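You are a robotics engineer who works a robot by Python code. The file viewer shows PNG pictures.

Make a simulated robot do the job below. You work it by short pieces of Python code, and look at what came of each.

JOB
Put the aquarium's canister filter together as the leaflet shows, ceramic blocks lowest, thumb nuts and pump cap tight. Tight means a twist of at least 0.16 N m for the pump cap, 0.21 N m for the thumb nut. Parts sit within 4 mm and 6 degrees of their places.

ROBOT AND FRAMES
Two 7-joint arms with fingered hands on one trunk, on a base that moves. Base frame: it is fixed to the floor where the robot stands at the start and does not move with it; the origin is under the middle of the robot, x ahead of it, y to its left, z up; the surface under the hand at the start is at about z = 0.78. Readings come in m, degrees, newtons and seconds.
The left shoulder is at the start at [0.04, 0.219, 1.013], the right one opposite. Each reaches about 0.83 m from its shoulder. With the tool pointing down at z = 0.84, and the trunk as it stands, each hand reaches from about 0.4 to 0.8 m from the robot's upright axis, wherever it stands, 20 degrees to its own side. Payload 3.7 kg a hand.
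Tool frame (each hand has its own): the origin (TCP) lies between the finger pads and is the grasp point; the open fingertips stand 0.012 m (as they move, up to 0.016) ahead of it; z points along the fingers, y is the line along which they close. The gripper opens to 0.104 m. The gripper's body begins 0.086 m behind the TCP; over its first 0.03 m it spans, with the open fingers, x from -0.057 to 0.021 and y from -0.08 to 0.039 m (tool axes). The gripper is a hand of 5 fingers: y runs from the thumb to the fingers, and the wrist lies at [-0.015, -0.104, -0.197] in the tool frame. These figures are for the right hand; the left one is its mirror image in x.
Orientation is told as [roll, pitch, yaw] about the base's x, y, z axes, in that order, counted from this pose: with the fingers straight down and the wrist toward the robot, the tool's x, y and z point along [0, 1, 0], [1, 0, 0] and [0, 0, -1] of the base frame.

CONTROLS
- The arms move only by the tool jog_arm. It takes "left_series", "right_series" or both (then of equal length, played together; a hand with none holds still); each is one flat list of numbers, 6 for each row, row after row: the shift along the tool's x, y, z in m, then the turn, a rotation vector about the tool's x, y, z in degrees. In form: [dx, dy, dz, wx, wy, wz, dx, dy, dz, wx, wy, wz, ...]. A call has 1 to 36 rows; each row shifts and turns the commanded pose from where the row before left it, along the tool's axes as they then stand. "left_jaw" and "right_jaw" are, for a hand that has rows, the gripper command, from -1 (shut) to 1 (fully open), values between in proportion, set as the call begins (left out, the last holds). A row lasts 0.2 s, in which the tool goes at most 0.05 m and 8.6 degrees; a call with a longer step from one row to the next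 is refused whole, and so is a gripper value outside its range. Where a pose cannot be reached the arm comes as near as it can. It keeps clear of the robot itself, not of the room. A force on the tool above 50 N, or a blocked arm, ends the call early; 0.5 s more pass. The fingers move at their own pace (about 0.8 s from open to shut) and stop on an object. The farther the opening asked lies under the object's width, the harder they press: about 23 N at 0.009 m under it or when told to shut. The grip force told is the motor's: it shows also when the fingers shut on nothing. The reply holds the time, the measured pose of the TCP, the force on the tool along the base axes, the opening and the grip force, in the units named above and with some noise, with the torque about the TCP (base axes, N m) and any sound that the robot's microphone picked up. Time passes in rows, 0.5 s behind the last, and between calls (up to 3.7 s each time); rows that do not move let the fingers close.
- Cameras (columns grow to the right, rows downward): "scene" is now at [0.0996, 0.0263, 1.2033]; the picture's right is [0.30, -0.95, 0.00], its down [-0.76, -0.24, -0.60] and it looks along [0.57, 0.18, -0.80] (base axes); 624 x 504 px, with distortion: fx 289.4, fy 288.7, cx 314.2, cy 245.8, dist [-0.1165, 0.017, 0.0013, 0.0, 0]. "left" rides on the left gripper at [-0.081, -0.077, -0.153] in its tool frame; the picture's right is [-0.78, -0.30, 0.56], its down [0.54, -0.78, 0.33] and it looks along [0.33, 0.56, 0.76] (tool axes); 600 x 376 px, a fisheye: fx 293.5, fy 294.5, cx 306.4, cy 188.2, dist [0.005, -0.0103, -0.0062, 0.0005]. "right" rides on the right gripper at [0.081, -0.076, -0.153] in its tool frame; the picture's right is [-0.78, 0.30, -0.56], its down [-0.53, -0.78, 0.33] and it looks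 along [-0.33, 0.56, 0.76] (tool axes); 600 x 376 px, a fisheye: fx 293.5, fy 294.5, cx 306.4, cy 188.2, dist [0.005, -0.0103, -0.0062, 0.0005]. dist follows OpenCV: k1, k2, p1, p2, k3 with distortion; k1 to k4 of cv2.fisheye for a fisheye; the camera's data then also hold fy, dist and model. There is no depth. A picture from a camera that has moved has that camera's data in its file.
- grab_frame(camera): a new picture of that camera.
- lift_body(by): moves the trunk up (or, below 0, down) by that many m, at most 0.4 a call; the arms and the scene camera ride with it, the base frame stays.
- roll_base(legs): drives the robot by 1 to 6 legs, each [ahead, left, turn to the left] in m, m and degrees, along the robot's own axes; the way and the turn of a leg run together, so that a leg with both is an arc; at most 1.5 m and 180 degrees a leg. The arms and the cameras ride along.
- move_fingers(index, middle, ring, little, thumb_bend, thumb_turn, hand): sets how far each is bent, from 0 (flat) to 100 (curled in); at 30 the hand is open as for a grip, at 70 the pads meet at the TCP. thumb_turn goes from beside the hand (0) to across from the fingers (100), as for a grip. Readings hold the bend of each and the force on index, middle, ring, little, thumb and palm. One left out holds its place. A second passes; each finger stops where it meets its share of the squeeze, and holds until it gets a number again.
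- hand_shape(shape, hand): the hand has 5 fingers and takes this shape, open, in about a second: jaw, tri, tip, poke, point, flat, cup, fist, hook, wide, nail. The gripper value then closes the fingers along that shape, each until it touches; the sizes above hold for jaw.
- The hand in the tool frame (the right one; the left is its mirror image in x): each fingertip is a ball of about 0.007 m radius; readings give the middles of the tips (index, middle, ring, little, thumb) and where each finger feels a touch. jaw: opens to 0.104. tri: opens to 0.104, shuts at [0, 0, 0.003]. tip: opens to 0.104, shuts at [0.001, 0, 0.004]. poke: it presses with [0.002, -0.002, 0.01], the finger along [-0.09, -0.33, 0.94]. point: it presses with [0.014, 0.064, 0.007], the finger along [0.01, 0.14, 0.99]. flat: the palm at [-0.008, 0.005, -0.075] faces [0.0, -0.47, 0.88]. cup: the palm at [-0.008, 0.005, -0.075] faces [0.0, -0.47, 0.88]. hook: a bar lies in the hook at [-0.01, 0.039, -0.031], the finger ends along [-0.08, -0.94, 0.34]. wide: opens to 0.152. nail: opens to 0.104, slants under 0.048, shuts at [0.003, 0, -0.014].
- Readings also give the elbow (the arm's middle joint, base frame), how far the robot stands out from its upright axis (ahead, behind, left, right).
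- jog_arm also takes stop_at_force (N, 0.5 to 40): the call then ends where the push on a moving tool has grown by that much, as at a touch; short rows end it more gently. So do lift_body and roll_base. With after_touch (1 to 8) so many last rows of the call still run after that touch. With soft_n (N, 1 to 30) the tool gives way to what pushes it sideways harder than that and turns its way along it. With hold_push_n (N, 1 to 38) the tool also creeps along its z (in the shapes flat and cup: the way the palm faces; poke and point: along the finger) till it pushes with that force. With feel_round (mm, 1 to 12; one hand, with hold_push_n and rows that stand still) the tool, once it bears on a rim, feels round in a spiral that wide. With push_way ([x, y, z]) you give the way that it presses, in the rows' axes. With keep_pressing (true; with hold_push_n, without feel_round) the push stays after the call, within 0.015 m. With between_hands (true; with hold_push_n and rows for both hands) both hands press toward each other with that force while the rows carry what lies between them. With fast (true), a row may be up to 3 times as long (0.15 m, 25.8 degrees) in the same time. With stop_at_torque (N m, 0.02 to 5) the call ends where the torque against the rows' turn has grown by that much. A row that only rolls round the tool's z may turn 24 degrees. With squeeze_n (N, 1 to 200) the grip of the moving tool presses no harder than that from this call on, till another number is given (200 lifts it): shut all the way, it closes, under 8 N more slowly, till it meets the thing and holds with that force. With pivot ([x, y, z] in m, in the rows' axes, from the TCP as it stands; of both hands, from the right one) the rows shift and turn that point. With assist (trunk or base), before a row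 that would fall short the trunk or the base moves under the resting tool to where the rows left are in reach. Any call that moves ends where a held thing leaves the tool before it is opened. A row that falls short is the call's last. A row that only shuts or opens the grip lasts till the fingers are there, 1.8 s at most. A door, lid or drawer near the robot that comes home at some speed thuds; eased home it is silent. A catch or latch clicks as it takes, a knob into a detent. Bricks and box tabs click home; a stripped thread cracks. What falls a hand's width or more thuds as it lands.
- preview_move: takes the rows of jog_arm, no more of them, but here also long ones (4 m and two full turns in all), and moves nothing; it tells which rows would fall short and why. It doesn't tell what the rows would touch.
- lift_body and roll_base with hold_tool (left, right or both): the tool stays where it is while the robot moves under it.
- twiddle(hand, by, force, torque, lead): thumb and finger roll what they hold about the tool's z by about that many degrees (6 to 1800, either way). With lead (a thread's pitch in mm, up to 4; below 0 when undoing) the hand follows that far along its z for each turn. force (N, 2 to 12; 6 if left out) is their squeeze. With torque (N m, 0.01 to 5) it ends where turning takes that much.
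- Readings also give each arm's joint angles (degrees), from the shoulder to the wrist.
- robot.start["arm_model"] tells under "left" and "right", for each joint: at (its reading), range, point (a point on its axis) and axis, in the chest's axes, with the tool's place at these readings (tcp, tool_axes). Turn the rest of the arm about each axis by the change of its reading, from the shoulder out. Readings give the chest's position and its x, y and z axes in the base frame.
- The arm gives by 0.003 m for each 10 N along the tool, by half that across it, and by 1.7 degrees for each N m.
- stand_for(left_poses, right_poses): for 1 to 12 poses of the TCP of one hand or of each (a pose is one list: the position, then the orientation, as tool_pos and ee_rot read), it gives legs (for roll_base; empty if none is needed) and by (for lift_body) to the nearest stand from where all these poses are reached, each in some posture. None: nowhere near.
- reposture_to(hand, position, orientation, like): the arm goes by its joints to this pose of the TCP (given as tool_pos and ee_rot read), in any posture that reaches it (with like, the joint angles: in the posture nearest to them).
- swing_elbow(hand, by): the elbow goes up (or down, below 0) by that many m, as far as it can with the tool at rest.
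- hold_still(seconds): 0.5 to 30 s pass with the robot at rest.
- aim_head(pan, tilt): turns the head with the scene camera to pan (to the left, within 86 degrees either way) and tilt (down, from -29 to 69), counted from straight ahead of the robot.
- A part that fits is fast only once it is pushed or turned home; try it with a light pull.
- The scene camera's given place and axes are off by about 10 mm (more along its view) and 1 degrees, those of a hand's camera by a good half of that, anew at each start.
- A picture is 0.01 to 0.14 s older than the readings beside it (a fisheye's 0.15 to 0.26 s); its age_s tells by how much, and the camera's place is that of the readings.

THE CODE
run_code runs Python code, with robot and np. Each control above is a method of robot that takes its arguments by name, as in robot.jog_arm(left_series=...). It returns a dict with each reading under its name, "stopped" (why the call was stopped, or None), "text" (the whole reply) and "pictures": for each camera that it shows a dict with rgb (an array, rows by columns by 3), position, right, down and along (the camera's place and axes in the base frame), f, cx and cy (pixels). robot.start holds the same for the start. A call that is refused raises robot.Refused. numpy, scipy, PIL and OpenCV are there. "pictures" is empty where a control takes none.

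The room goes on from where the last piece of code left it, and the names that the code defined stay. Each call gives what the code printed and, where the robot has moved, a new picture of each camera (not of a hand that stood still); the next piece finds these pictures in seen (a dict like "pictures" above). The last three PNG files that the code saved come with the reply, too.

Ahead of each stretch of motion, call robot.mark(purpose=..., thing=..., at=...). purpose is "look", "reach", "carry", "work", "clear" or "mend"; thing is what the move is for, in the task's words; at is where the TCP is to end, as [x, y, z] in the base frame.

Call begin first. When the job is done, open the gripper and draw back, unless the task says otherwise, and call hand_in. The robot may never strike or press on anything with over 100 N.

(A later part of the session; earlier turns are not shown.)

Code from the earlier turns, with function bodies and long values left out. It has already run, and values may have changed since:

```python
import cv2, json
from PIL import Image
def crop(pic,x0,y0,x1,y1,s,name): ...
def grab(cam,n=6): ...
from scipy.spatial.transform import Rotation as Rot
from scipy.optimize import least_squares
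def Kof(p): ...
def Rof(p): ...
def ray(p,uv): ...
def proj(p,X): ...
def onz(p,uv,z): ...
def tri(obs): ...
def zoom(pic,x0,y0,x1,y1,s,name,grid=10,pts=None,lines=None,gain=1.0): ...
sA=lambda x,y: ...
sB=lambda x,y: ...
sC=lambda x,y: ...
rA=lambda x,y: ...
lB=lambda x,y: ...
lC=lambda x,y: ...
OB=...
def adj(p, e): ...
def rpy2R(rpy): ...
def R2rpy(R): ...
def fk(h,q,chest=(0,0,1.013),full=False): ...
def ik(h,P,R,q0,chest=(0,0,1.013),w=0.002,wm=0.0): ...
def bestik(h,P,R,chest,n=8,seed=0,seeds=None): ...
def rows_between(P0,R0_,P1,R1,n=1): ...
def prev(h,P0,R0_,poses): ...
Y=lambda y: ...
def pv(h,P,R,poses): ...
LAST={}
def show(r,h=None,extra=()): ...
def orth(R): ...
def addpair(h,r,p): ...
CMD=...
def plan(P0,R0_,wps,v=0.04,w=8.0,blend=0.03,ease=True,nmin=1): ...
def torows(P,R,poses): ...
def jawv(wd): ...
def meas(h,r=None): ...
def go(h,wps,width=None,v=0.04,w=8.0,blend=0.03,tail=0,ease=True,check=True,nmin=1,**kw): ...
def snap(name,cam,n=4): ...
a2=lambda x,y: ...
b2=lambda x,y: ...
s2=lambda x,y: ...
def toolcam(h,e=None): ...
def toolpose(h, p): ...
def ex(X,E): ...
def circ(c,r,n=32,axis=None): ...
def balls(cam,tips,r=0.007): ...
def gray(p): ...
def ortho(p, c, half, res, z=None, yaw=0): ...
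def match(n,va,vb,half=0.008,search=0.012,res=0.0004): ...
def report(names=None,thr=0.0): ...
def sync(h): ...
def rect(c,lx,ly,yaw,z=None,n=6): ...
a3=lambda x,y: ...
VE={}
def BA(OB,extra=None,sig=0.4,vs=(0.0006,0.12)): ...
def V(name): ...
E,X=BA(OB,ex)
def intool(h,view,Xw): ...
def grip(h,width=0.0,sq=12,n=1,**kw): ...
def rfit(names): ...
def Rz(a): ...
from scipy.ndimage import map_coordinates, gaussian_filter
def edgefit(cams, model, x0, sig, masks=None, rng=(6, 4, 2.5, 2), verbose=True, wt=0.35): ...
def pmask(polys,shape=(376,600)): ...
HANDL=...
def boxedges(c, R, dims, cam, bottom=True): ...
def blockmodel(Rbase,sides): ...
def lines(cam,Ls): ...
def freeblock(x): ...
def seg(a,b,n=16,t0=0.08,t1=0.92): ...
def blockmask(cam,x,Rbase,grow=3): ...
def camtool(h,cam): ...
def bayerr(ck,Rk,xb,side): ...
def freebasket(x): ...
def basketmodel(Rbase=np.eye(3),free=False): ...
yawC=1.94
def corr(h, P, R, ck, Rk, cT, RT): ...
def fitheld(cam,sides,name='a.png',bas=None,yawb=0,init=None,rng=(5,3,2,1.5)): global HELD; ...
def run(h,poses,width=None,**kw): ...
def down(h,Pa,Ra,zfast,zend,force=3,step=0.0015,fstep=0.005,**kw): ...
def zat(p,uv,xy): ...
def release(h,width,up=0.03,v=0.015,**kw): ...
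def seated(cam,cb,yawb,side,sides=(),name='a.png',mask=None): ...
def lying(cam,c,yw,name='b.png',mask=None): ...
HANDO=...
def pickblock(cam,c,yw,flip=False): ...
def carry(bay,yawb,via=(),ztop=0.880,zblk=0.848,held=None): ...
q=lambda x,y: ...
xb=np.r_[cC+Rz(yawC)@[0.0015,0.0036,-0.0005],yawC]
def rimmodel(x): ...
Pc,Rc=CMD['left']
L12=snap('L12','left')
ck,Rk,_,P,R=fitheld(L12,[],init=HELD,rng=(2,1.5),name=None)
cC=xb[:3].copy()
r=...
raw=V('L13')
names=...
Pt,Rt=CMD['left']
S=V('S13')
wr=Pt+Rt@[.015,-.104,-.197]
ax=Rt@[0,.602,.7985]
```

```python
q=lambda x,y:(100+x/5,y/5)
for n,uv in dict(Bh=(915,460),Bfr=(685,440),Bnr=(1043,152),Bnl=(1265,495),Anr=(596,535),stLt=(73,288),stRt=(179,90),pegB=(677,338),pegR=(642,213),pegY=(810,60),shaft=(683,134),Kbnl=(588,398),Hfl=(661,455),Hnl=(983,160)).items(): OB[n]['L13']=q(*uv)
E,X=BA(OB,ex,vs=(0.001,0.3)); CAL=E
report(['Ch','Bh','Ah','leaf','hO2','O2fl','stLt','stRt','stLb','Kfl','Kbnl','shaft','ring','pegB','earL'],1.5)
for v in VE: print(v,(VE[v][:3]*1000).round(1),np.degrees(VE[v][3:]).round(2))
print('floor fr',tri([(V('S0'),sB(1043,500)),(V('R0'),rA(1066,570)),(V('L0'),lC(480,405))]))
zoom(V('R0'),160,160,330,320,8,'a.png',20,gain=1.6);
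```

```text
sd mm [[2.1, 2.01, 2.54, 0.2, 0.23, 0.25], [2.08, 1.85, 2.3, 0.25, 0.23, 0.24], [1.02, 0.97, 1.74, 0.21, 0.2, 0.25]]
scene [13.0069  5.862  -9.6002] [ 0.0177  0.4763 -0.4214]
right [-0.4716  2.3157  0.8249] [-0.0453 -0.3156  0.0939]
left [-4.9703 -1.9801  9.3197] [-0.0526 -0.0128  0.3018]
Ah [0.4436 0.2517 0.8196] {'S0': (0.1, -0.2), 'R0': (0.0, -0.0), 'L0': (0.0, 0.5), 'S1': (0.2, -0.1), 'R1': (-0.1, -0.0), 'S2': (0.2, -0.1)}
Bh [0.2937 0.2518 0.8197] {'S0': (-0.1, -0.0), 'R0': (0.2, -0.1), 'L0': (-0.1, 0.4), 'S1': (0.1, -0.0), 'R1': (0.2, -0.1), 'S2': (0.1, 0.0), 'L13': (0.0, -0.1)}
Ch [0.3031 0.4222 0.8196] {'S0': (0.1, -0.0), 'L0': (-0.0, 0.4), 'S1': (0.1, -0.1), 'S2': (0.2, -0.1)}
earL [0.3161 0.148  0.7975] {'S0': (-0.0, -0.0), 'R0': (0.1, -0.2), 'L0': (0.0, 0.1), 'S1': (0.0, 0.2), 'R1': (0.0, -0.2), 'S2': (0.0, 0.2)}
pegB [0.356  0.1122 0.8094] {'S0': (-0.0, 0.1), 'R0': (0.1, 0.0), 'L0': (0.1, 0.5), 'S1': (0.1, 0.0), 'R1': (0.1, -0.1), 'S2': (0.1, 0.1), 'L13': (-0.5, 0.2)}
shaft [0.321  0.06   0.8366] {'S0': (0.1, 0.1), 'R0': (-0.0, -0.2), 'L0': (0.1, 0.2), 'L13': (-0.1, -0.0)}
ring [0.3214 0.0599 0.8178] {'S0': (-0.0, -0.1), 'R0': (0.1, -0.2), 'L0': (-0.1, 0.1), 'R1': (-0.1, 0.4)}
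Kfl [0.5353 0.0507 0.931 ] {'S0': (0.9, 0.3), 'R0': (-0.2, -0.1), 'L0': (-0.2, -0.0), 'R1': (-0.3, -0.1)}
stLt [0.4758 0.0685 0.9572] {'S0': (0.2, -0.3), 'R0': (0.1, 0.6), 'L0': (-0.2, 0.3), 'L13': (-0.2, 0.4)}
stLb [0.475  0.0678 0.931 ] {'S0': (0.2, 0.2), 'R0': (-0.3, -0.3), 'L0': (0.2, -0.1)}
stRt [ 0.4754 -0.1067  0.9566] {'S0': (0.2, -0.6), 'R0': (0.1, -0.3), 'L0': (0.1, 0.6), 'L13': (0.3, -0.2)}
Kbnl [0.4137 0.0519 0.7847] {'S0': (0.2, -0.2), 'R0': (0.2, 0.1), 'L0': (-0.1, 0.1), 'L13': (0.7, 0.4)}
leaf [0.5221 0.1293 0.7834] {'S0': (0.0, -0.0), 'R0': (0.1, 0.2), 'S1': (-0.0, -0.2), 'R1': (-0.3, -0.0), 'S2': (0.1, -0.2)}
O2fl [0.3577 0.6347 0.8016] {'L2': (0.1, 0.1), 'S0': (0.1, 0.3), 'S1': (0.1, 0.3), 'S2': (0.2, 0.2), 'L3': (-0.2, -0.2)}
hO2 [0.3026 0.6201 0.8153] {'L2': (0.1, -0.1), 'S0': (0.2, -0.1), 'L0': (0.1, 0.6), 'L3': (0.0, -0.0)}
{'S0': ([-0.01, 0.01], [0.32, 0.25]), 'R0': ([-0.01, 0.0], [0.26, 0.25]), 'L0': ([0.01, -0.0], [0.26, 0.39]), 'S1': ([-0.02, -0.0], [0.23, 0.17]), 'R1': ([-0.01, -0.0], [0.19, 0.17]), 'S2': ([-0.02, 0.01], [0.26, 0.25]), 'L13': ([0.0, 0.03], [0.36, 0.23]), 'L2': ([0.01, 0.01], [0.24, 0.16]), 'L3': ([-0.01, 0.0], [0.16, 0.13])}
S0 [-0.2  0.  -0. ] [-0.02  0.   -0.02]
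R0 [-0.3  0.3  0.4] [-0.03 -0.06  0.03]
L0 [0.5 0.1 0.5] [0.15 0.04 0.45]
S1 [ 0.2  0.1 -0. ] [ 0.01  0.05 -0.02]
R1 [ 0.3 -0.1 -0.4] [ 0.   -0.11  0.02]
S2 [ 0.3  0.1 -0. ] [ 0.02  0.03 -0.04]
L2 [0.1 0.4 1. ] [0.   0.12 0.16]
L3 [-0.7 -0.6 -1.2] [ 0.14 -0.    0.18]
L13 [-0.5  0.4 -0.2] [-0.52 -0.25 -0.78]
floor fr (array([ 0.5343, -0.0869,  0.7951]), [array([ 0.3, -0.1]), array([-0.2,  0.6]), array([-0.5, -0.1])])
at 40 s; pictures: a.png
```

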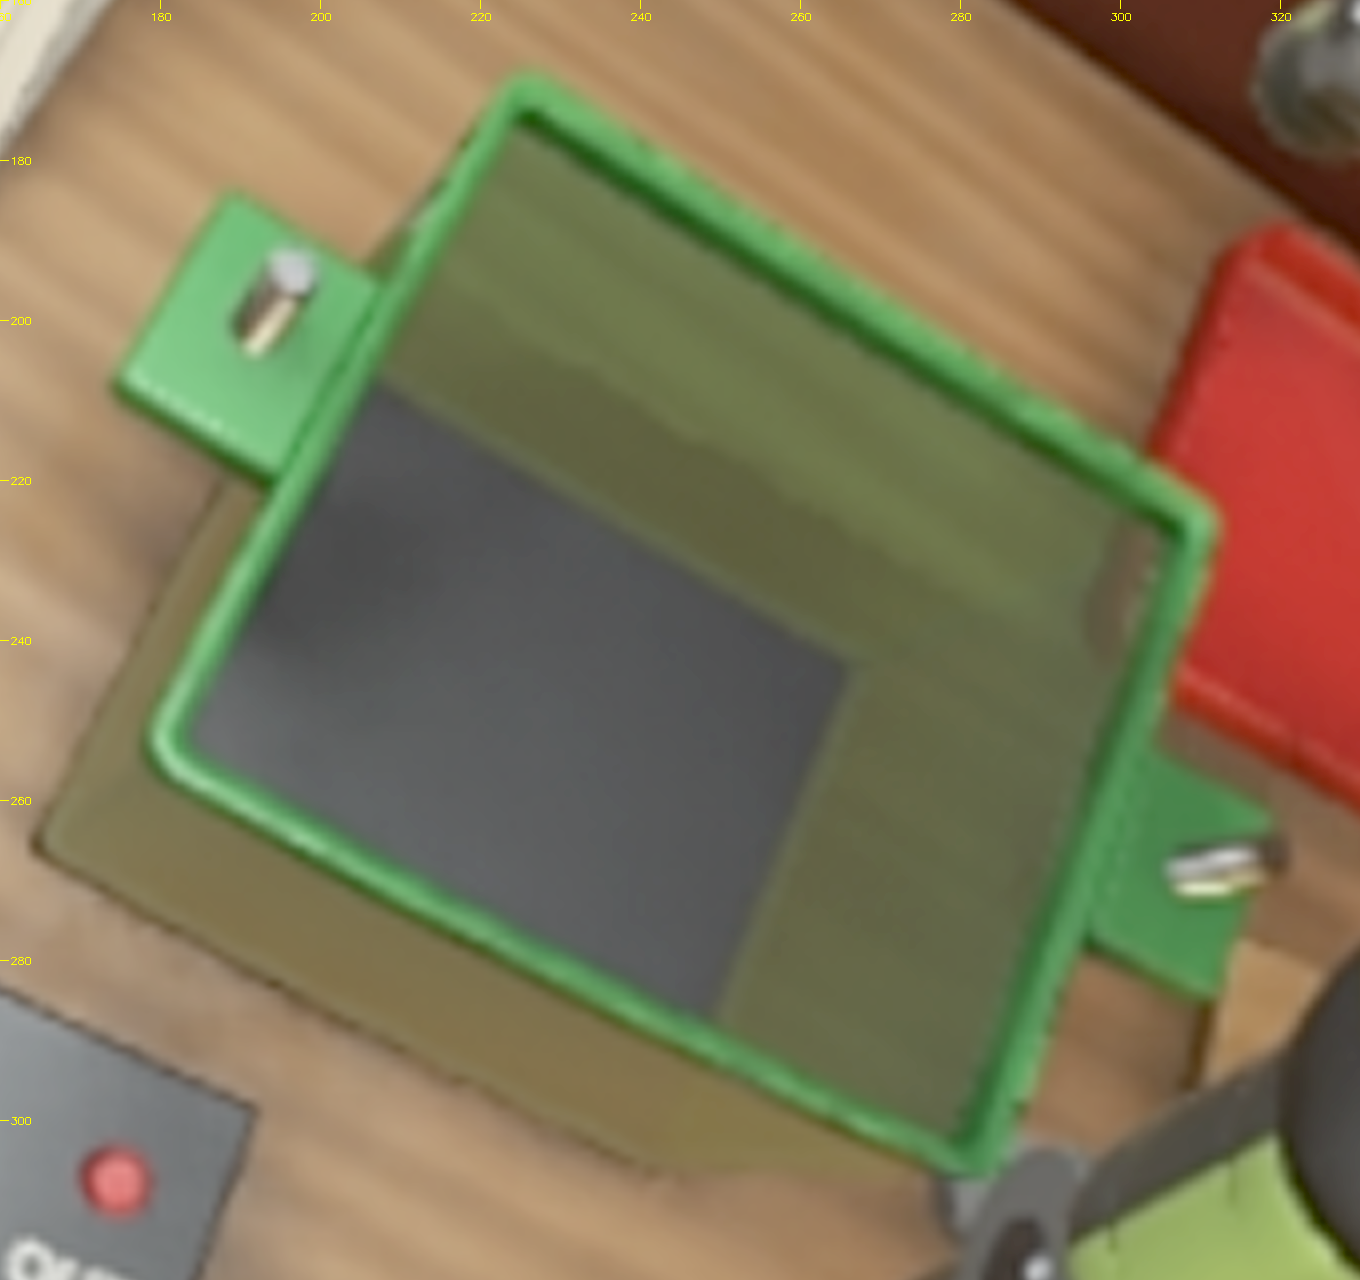

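```python
cK=np.array([0.4755,-0.0193,0.931])
def orthoshow(p,c,half,res,name,yaw=0,z=None,gain=1.5,step=0.01,polys=None):
    o=ortho(p,c,half,res,z,yaw); o=(255*(o/255.)**(1/gain)).astype(np.uint8); n=(o.shape[0]-1)//2
    for k in range(-int(half/step),int(half/step)+1):
        j=int(round(n-k*step/res))
        cv2.line(o,(j,0),(j,10),(255,255,0),1); cv2.putText(o,f'{k*step*1000:.0f}',(j-10,22),0,.35,(255,255,0),1)
        cv2.line(o,(0,j),(10,j),(255,255,0),1); cv2.putText(o,f'{k*step*1000:.0f}',(12,j+4),0,.35,(255,255,0),1)
    for P_ in polys or []:
        w=(np.array(P_)-np.array(c))@Rz(yaw); qq=(np.c_[n-w[:,1]/res,n-w[:,0]/res]*16).round().astype(np.int32)
        cv2.polylines(o,[qq],False,(0,255,255),1,cv2.LINE_AA,4)
    if name: Image.fromarray(o).save(name)
    return o
orthoshow(V('R0'),cK,0.11,0.0002,'a.png',yaw=0.3,polys=[rect(cK,.120,.140,.3),rect(cK,.126,.146,.3)]);
```

```text
at 40 s; pictures: a.png
```

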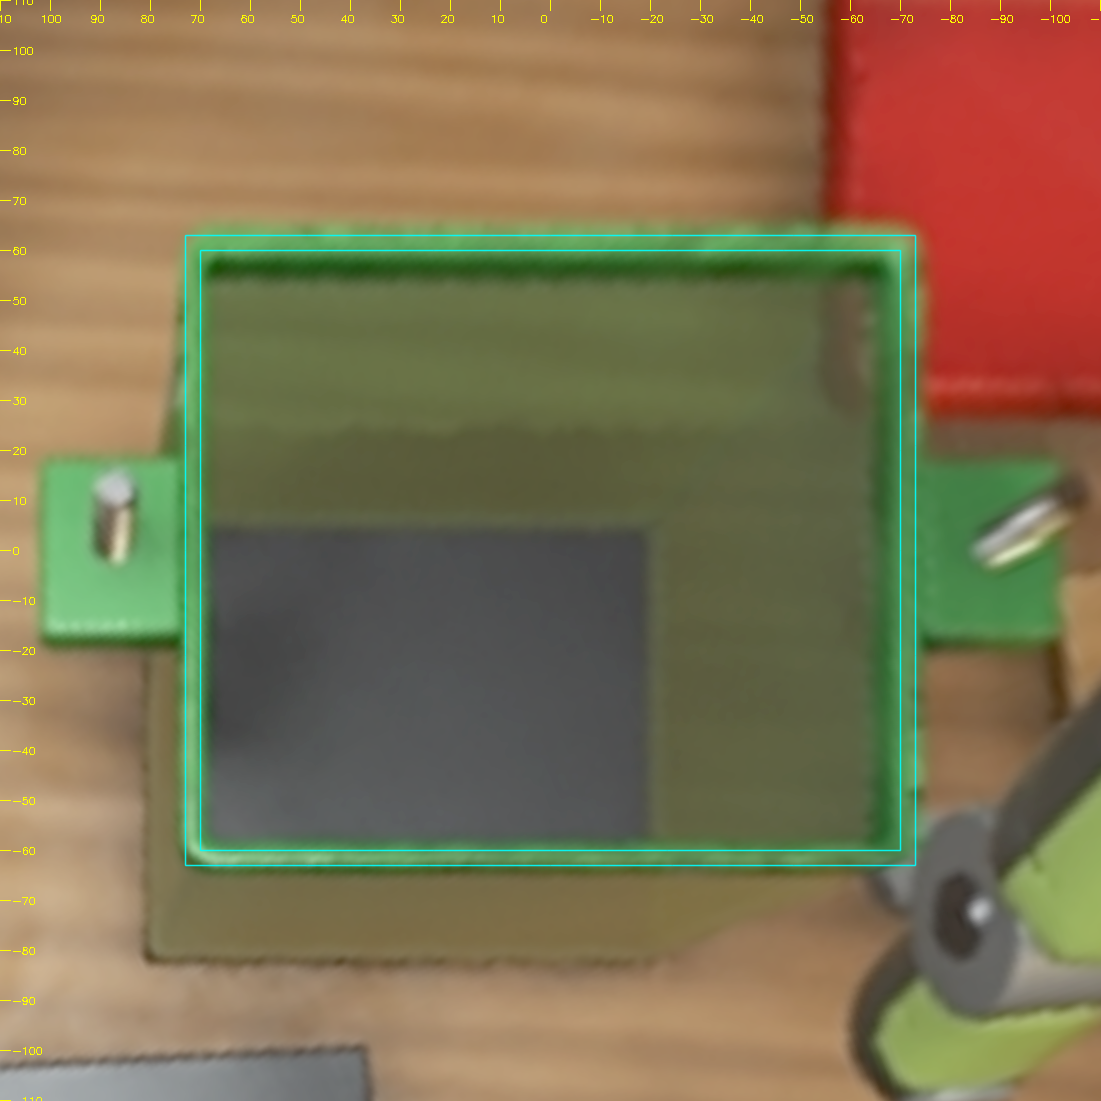

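```python
def ridgefit(cams,model,x0,sig,masks=None,rng=(4,2.5,2),kinds=None,verbose=True,wt=0.35):
    # like edgefit, but polylines may be bright ridges (kind 1), dark ridges (-1) or edges (0)
    if isinstance(cams,dict): cams=[cams]; masks=[masks]
    masks=masks or [None]*len(cams)
    ims=[gaussian_filter(np.sqrt(c['rgb'].astype(float)/255),(0.7,0.7,0)) for c in cams]
    x=np.array(x0,float); x0=x.copy(); sig=np.array(sig,float)
    for r_ in rng:
        T=[]
        for ci,cam in enumerate(cams):
            Ls=model(x,ci); U=[];N=[];K=[]
            for Lk,kd in Ls:
                u=proj(cam,Lk); t=np.gradient(u,axis=0); t/=np.linalg.norm(t,axis=1)[:,None]+1e-12; U.append(u); N.append(np.c_[-t[:,1],t[:,0]]); K+=[kd]*len(u)
            U=np.concatenate(U); N=np.concatenate(N); K=np.array(K); s=np.arange(-r_-4,r_+4.01,0.25)
            Q=U[:,None,:]+s[None,:,None]*N[:,None,:]
            I=np.stack([map_coordinates(ims[ci][...,c],[Q[...,1],Q[...,0]],order=3,mode='nearest') for c in range(3)],-1)
            G=np.linalg.norm(np.gradient(I,axis=1),axis=2)*4
            g=I.mean(2); D=-gaussian_filter(g,(0,5),order=(0,2))*16*3
            G=np.where(K[:,None]==0,G,np.maximum(0,D*K[:,None]))
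            ispk=np.zeros_like(G,bool); ispk[:,1:-1]=(G[:,1:-1]>=G[:,:-2])&(G[:,1:-1]>=G[:,2:]); ispk&=np.abs(s)[None]<=r_+1
            sc=G*ispk*np.exp(-.5*(s/r_)**2*1.5); j=np.clip(sc.argmax(1),1,len(s)-2); k=np.arange(len(U))
            den=G[k,j-1]-2*G[k,j]+G[k,j+1]; d=s[j]+.25*np.clip(.5*(G[k,j-1]-G[k,j+1])/np.where(np.abs(den)<1e-9,1,den),-1,1)
            H,W=cam['rgb'].shape[:2]; ok=(sc[k,j]>0.008)&(U[:,0]>3)&(U[:,0]<W-4)&(U[:,1]>3)&(U[:,1]<H-4)
            if masks[ci] is not None: ok&=~masks[ci][np.clip(U[:,1].round().astype(int),0,H-1),np.clip(U[:,0].round().astype(int),0,W-1)]
            T.append((U+d[:,None]*N,N,ok,np.minimum(1,G[k,j]/0.04)))
        def f(x):
            r=[(x-x0)/sig]
            for ci,cam in enumerate(cams):
                Tg,N,ok,w=T[ci]; u=proj(cam,np.concatenate([l for l,_ in model(x,ci)])); r.append((((u-Tg)*N).sum(1)*w)[ok]/wt)
            return np.concatenate(r)
        s_=least_squares(f,x,loss=lambda z:lossf(z,len(x)),x_scale=sig); x=s_.x
    res=s_.fun[len(x):]*wt
    if verbose: print('fit',x.round(4),'n',len(res),'med',np.median(np.abs(res)).round(2),'sd',np.sqrt(np.diag(np.linalg.inv(s_.jac.T@s_.jac+1e-9*np.eye(len(x))))).round(4))
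    return x
def lossf(z,n,c=2.25):
    o=np.stack([c*np.log1p(z/c),1/(1+z/c),-1/c/(1+z/c)**2]); o[0,:n]=z[:n]; o[1,:n]=1; o[2,:n]=0; return o
def rv(a): return Rot.from_rotvec(np.radians(a)).as_matrix()
def basket6(Rb,hole=True):
    def m(x,ci=0):
        R=rv(x[3:6])@Rb; T=lambda p:np.array(p)@R.T+x[:3]; out=[(T(circ([0,0,0],0.0075,20)),0)] if hole else []
        for s in(1,-1): out+=[(T(seg([s*.0565,-.066,0],[s*.0565,.066,0],20)),1),(T(seg([-.056,s*.0665,0],[.056,s*.0665,0],20)),1),(T(seg([-.055,s*.0112,0],[.055,s*.0112,0],20)),0)]
        return out
    return m
def ln(cam,Ls): return [proj(cam,l) for l,_ in Ls]
L13=V('L13'); m=basket6(Rz(yawC))
x=ridgefit(L13,m,np.r_[cC+[-0.002,0,0],0,0,0],[.003,.003,.002,1,1,2],HANDO,rng=(6,4,2.5,2))
zoom(L13,220,120,480,376,4.5,'a.png',20,gain=1.6,lines=ln(L13,m(x)))
P,R=camtool('left',L13); print(P,R2rpy(R),R.T@(x[:3]-P),CMD['left'][0])
q=lambda a,b:(160+a/4,80+b/4)
for uv in[(672,445),(693,493),(587,563),(825,822),(668,897)]: print(((rv(x[3:6])@Rz(yawC)).T@(onz(L13,q(*uv),x[2]-0.003)-x[:3])*1000).round(1))
```

```text
fit [ 0.3029  0.4258  0.8196 -1.1867 -0.8577 -0.329 ] n 96 med 0.26 sd [0.0001 0.0001 0.0002 0.2464 0.3856 0.0879]
[0.299  0.4264 0.8438] [  0.0878  -0.1822 -87.5274] [0.0038 0.0007 0.0242] [0.299 0.426 0.845]
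[-16.1 -45.6  -3.7]
[-16.3 -34.4  -3.5]
[  8.7 -33.8  -3.8]
[-16.2  30.4  -2.1]
[15.  30.6 -2.6]
at 40 s; pictures: a.png
```

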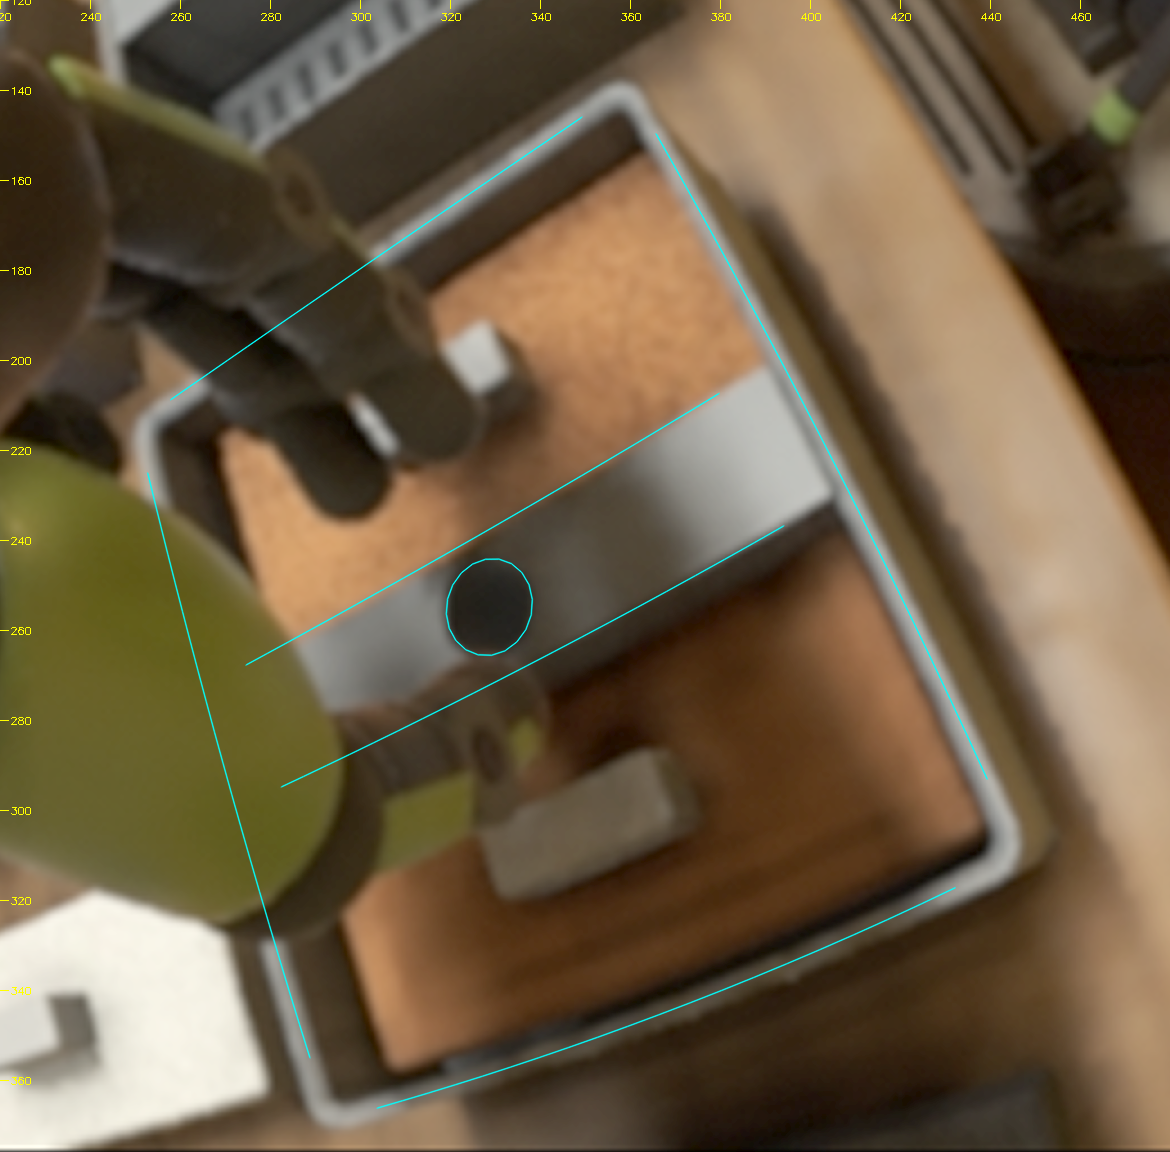

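```python
def pickbasket(cam,x,Rb,tilt=3.5,dz=-0.0015):
    P,R=camtool('left',cam); Rk=rv(x[3:6]*[0.5,0.5,1])@Rb
    RT=Rk@rv([tilt,0,0])@Y(-90); PT=x[:3]+Rk@[-0.006,0.0,dz]
    Pc,Rc=CMD['left']; Pn=Pc+(PT-P); Rn=RT@R.T@Rc
    r=go('left',[(Pn+[0,0,0.014],Rn),(Pn,Rn)],v=0.008,w=3,blend=0.003,width=0.0245)
    return r
r=pickbasket(L13,x,Rz(yawC))
if r['left_force'][2]<3 and max(r['left_finger forces'])<2: r=grip('left',0,23,n=2)
L14=snap('L14','left'); P,R=camtool('left',L14)
x=ridgefit(L14,m,np.r_[x[:3],0,0,0],[.003,.003,.002,1,1,2],HANDL,rng=(6,4,2.5,2)); print(R.T@(x[:3]-P))
zoom(L14,200,100,480,376,4.5,'a.png',20,gain=1.6,lines=ln(L14,m(x)));
```

```text
t=41.9 | stopped=None | tool_pos=[0.2964, 0.4246, 0.8193] | ee_rot=[0.6, 3.1, -89.1] | force=[-0.5, -0.2, 6.3] | wrist_torque=[-0.22, -0.03, -0.03] | gripper_width=0.0231 | grasp_force=0.0 | finger forces=[0.1, 6.5, 0.1, 0.0, 0.1, 0.1] | joint angles=[-45.8, 112.6, -8.6, 96.8, -18.4, 43.2, 52.5] | elbow=[0.1388, 0.5133, 1.2648]
   NEW {'left_touch': [None, [0.0079, 0.0336, 0.0011], None, None, None], "left joints allow a turn about the tool's z of": [220.0, -210.0]}
   meas-cmd mm [-0.5 -0.6 -0. ] deg [ 0.03 -0.3  -0.28] rows 5
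fit [ 0.3032  0.4248  0.8214 -0.514  -0.4157  0.1451] n 59 med 0.17 sd [0.0001 0.0001 0.0001 0.1969 0.2092 0.0867]
[ 0.0056 -0.0016 -0.0017]
at 42 s; pictures: scene, left, a.png
```

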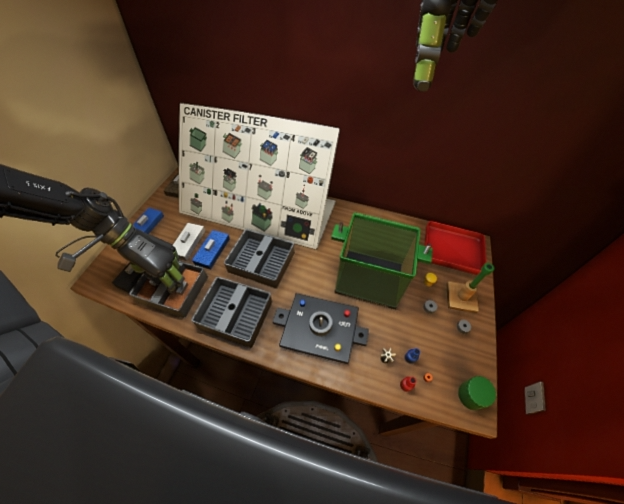

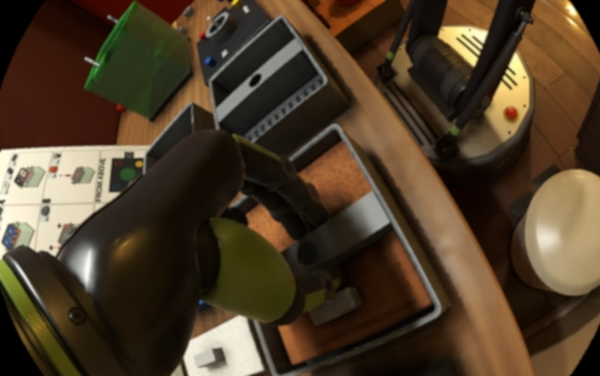

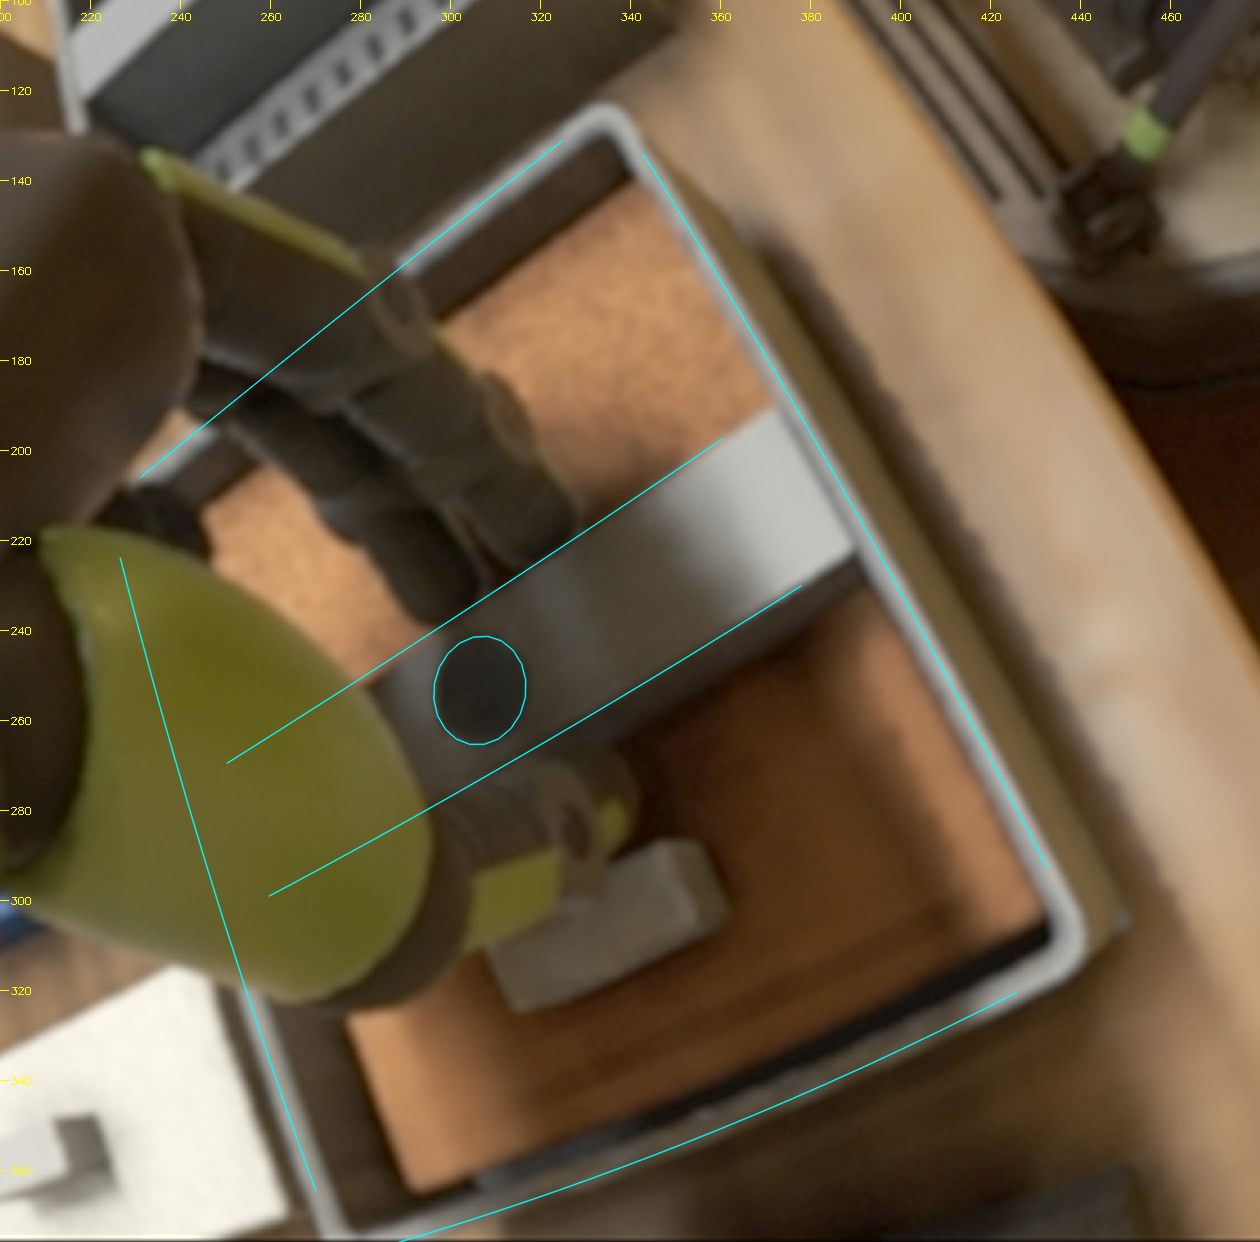

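```python
P,R=CMD['left']
r=run('left',[(P+[0,0.0005,0.0010],R)]*5,width=0,squeeze_n=23); print(r['left_fingertips'])
L14=snap('L14','left'); P,R=camtool('left',L14)
x=ridgefit(L14,m,x,[.003,.003,.002,1,1,2],HANDL,rng=(4,2.5,2)); print(R.T@(x[:3]-P))
zoom(L14,200,100,480,376,4,'a.png',20,gain=1.6,lines=ln(L14,m(x)));
```

```text
t=43.4 | stopped=None | tool_pos=[0.2979, 0.4244, 0.82] | ee_rot=[0.4, 3.3, -89.2] | force=[1.0, -0.5, 2.8] | wrist_torque=[-0.16, 0.01, 0.04] | gripper_width=0.0149 | grasp_force=23.1 | finger forces=[12.4, 13.6, 0.0, 0.1, 21.7, 0.0] | joint angles=[-45.7, 112.6, -8.9, 96.8, -18.5, 43.2, 52.6] | elbow=[0.1388, 0.5133, 1.2648]
   NEW {'left_mean force': [0.09, -0.83, 2.9], 'left_touch': [[-0.0085, 0.0096, 0.0038], [0.0093, 0.0101, 0.0036], None, None, [-0.0003, -0.0114, 0.0028]], 'right_mean force': [-0.05, 0.01, -0.21], "left joints allow a turn about the tool's z of": [220.0, -210.0]}
   meas-end mm [ 1.  -1.3 -0.3] deg [ 0.22 -0.1  -0.37] rows 5
[[-0.0088, 0.014, 0.0039], [0.0085, 0.014, 0.0026], [0.0258, -0.0073, -0.0637], [0.0359, -0.0084, -0.0683], [-0.0002, -0.0172, 0.0026]]
fit [ 0.3031  0.426   0.8215 -0.4726 -0.4755 -0.2843] n 59 med 0.17 sd [0.0001 0.0001 0.0002 0.1922 0.211  0.0873]
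[ 0.0056 -0.0019 -0.002 ]
at 43 s; pictures: scene, left, a.png
```

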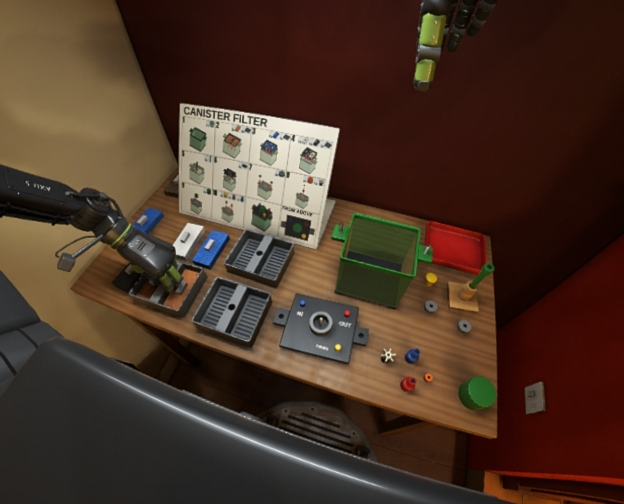

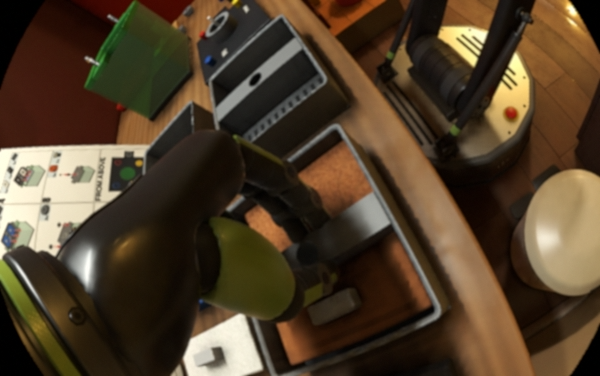

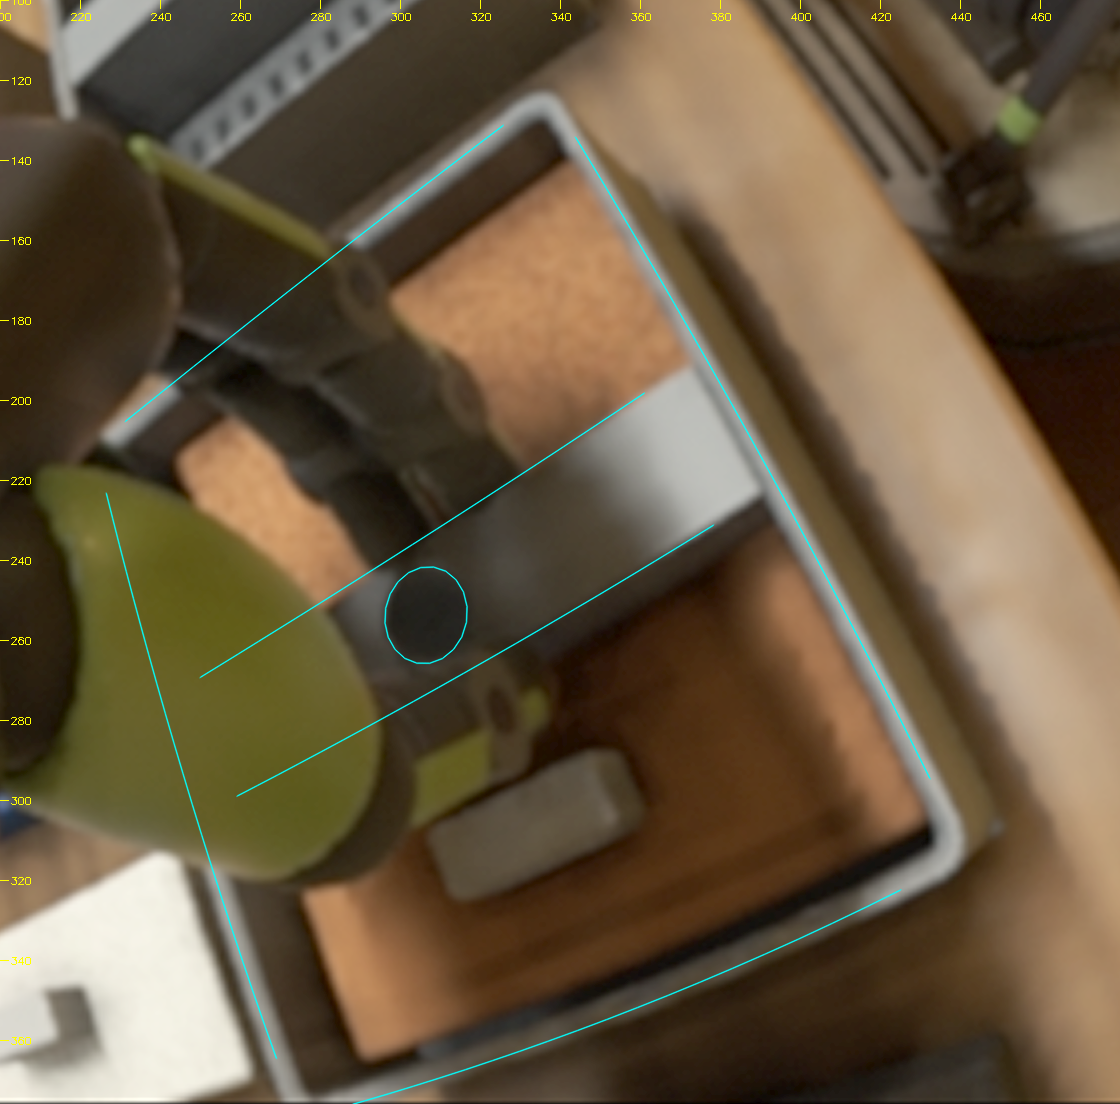

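```python
BH=(R.T@(x[:3]-P),R.T@rv(x[3:6])@Rz(yawC)); print(BH[0],Rot.from_matrix(BH[1]@Y(-90)).as_rotvec(degrees=True))
S=V('S0'); print('right wall',onz(S,(490,417),0),onz(S,(489,470),0),'left',onz(S,(182.5,317.5),0))
def go2(wl,wr,widthl=None,widthr=None,v=0.04,w=8.0,blend=0.03,vr=None,dry=False,**kw):
    pl=plan(*CMD['left'],wl,v,w,blend); pr=plan(*CMD['right'],wr,vr or v,w,blend); n=max(len(pl),len(pr))
    pl+=[pl[-1]]*(n-len(pl)); pr+=[pr[-1]]*(n-len(pr)); assert n<=36,n
    a=dict(left_series=torows(*CMD['left'],pl),right_series=torows(*CMD['right'],pr))
    t=robot.preview_move(**a)['text']
    if dry or not t.startswith('every row'): print('PREVIEW:',n,t.split('\nleft fingertips')[0]); return None
    if widthl is not None: a['left_jaw']=jawv(widthl)
    if widthr is not None: a['right_jaw']=jawv(widthr)
    r=robot.jog_arm(**a,**kw)
    for h,p in(('left',pl),('right',pr)):
        CMD[h]=(np.array(p[-1][0]),p[-1][1].copy()) if not r['stopped'] else meas(h,r)
        show(r,h); m_=meas(h,r); print('   meas-cmd mm',((m_[0]-p[-1][0])*1000).round(1),'deg',Rot.from_matrix(m_[1]@p[-1][1].T).as_rotvec(degrees=True).round(2))
    return r
yawK=0.3
RT=Rz(yawK)@BH[1].T; PT=cK+[0,0,0.054]-RT@BH[0]; print(PT,R2rpy(RT))
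Pc,Rc=CMD['left']
wl=[(Pc+[0,0,0.09],Rc),([0.39,0.24,1.02],RT),(PT+[0,0,0.035],RT),(PT,RT)]
wr=[([0.47,-0.22,1.20],Y(30)),([0.49,-0.24,1.04],Y(45))]
go2(wl,wr,v=0.03,blend=0.05,vr=0.035,dry=True)
print(pv('left',Pc,Rc,wl+[(PT+[0,0,-0.15],RT)]))
```

```text
[ 0.0056 -0.0019 -0.002 ] [-3.567   0.0123 -0.8109]
right wall [ 0.3785 -0.6283  0.    ] [ 0.194  -0.6295  0.    ] left [0.3944 0.708  0.    ]
[ 0.4699 -0.021   0.9828] [ -0.0376   3.5668 -90.5123]
PREVIEW: 22 left hand would fall short: row 18, 19, 20, 21, 22 (row 18: joint 1, 2 at its end (1 is at the shoulder); short by 0.011 m and 0.0 degrees; another posture of the arm reaches the last pose; with assist the robot looks for a place from which the rows are in reach)
right hand would fall short: row 11, 12, 13 (row 11: joint 7 at its end (1 is at the shoulder); short by 0.024 m and 2.0 degrees; another posture of the arm reaches the last pose; with assist the robot looks for a place from which the rows are in reach)
left hand would fall short: row 3, 4, 5 (row 3: joint 1, 2 at its end (1 is at the shoulder); short by 0.082 m and 0.0 degrees; another posture of the arm reaches the last pose; with assist the robot looks for a place from which the rows are in reach)
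at 43 s; pictures: scene
```

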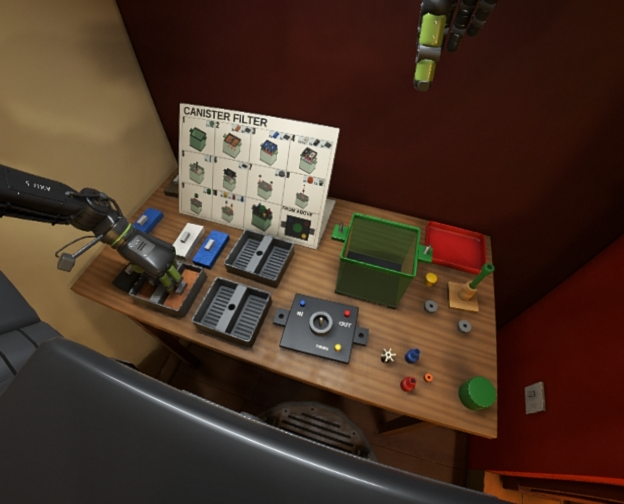

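```python
CH=np.array([0.0013,0.002,1.192])
tail=[([0.39,0.24,1.02],RT),(PT+[0,0,0.035],RT),(PT,RT),(PT+[0,0,-0.15],RT)]
for via in ([[0.297,0.425,0.87],[0.27,0.40,0.90]],[[0.297,0.425,0.87],[0.27,0.30,0.90]],[[0.297,0.425,0.88],[0.30,0.25,0.90],[0.33,0.15,1.0]],[[0.297,0.425,0.88],[0.25,0.40,1.0]],[[0.297,0.425,0.88],[0.25,0.25,0.95]],[[0.297,0.425,0.875],[0.35,0.30,0.875]]):
    poses=plan(Pc,Rc,[(np.array(p),Rc) for p in via]+tail[(1 if len(via)>2 else 0):],v=0.045,blend=0.04)
    print(via,len(poses),robot.preview_move(left_series=torows(Pc,Rc,poses))['text'].split('\nleft fingertips')[0][:130])
qR=np.array(LAST['right_joint angles'])
for P_,yw in(([0.45,-0.24,1.15],30),([0.49,-0.24,1.04],45),([0.5,-0.245,0.93],45),([0.4755,-0.019,1.09],45),([0.4755,-0.019,0.93],45),([.26,-.14,.81],80),([.28,-.27,.81],80),([.321,.06,.81],60)):
    o=bestik('right',P_,Y(yw),CH,3,seeds=[[60,30,-60,90,90,-75,10]])
    print(P_,yw,[(round(m_),q.round(0).tolist(),fk('right',q,CH,True)[2][3].round(2).tolist()) for m_,q in o[:2]])
```

```text
[[0.297, 0.425, 0.87], [0.27, 0.4, 0.9]] 19 left hand would fall short: row 13, 14, 15, 16, 17, 18, 19 (row 13: joint 1, 2 at its end (1 is at the shoulder); short by 0.027 m
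[[0.297, 0.425, 0.87], [0.27, 0.3, 0.9]] 19 left hand would fall short: row 13, 14, 15, 16, 17, 18, 19 (row 13: joint 1, 2 at its end (1 is at the shoulder); short by 0.022 m
[[0.297, 0.425, 0.88], [0.3, 0.25, 0.9], [0.33, 0.15, 1.0]] 19 left hand would fall short: row 13, 14, 15, 16, 17, 18, 19 (row 13: joint 1, 2 at its end (1 is at the shoulder); short by 0.028 m
[[0.297, 0.425, 0.88], [0.25, 0.4, 1.0]] 21 left hand would fall short: row 15, 16, 17, 18, 19, 20, 21 (row 15: joint 1, 2 at its end (1 is at the shoulder); short by 0.034 m
[[0.297, 0.425, 0.88], [0.25, 0.25, 0.95]] 20 left hand would fall short: row 14, 15, 16, 17, 18, 19, 20 (row 14: joint 1, 2 at its end (1 is at the shoulder); short by 0.024 m
[[0.297, 0.425, 0.875], [0.35, 0.3, 0.875]] 19 left hand would fall short: row 13, 14, 15, 16, 17, 18, 19 (row 13: joint 1, 2 at its end (1 is at the shoulder); short by 0.025 m
[0.45, -0.24, 1.15] 30 [(30, [89.0, 63.0, -57.0, 113.0, 89.0, -85.0, 20.0], [0.2, -0.49, 1.2]), (3, [-11.0, 143.0, 11.0, 113.0, -34.0, 32.0, 169.0], [0.11, -0.41, 1.44])]
[0.49, -0.24, 1.04] 45 [(39, [70.0, 61.0, -55.0, 105.0, 88.0, -72.0, -5.0], [0.2, -0.49, 1.15]), (11, [-35.0, 136.0, 20.0, 105.0, -35.0, 27.0, 147.0], [0.19, -0.44, 1.37])]
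[0.5, -0.245, 0.93] 45 [(42, [47.0, 57.0, -45.0, 102.0, 77.0, -65.0, -12.0], [0.19, -0.48, 1.08]), (2, [60.0, 62.0, -63.0, 102.0, -97.0, 56.0, 170.0], [0.19, -0.49, 1.12])]
[0.4755, -0.019, 1.09] 45 [(38, [90.0, 32.0, -73.0, 106.0, 77.0, -75.0, 30.0], [0.32, -0.37, 1.2])]
[0.4755, -0.019, 0.93] 45 [(37, [69.0, 33.0, -77.0, 107.0, 57.0, -64.0, 30.0], [0.3, -0.37, 1.1]), (0, [32.0, 2.0, -24.0, 107.0, -154.0, 99.0, 172.0], [0.23, -0.22, 0.93])]
[0.26, -0.14, 0.81] 80 [(12, [22.0, 64.0, -59.0, 132.0, 63.0, -49.0, -23.0], [0.11, -0.5, 1.05]), (12, [33.0, 66.0, -71.0, 132.0, -117.0, 44.0, 160.0], [0.13, -0.5, 1.07])]
[0.28, -0.27, 0.81] 80 [(24, [36.0, 84.0, -73.0, 120.0, -78.0, 37.0, 116.0], [0.08, -0.53, 1.15]), (24, [8.0, 82.0, -43.0, 120.0, 99.0, -41.0, -62.0], [0.06, -0.53, 1.14])]
[0.321, 0.06, 0.81] 60 [(27, [42.0, 23.0, -79.0, 117.0, 30.0, -66.0, 27.0], [0.24, -0.33, 0.97]), (0, [6.0, 2.0, -41.0, 117.0, -164.0, 84.0, 166.0], [0.09, -0.22, 0.88])]
at 43 s; pictures: scene
```

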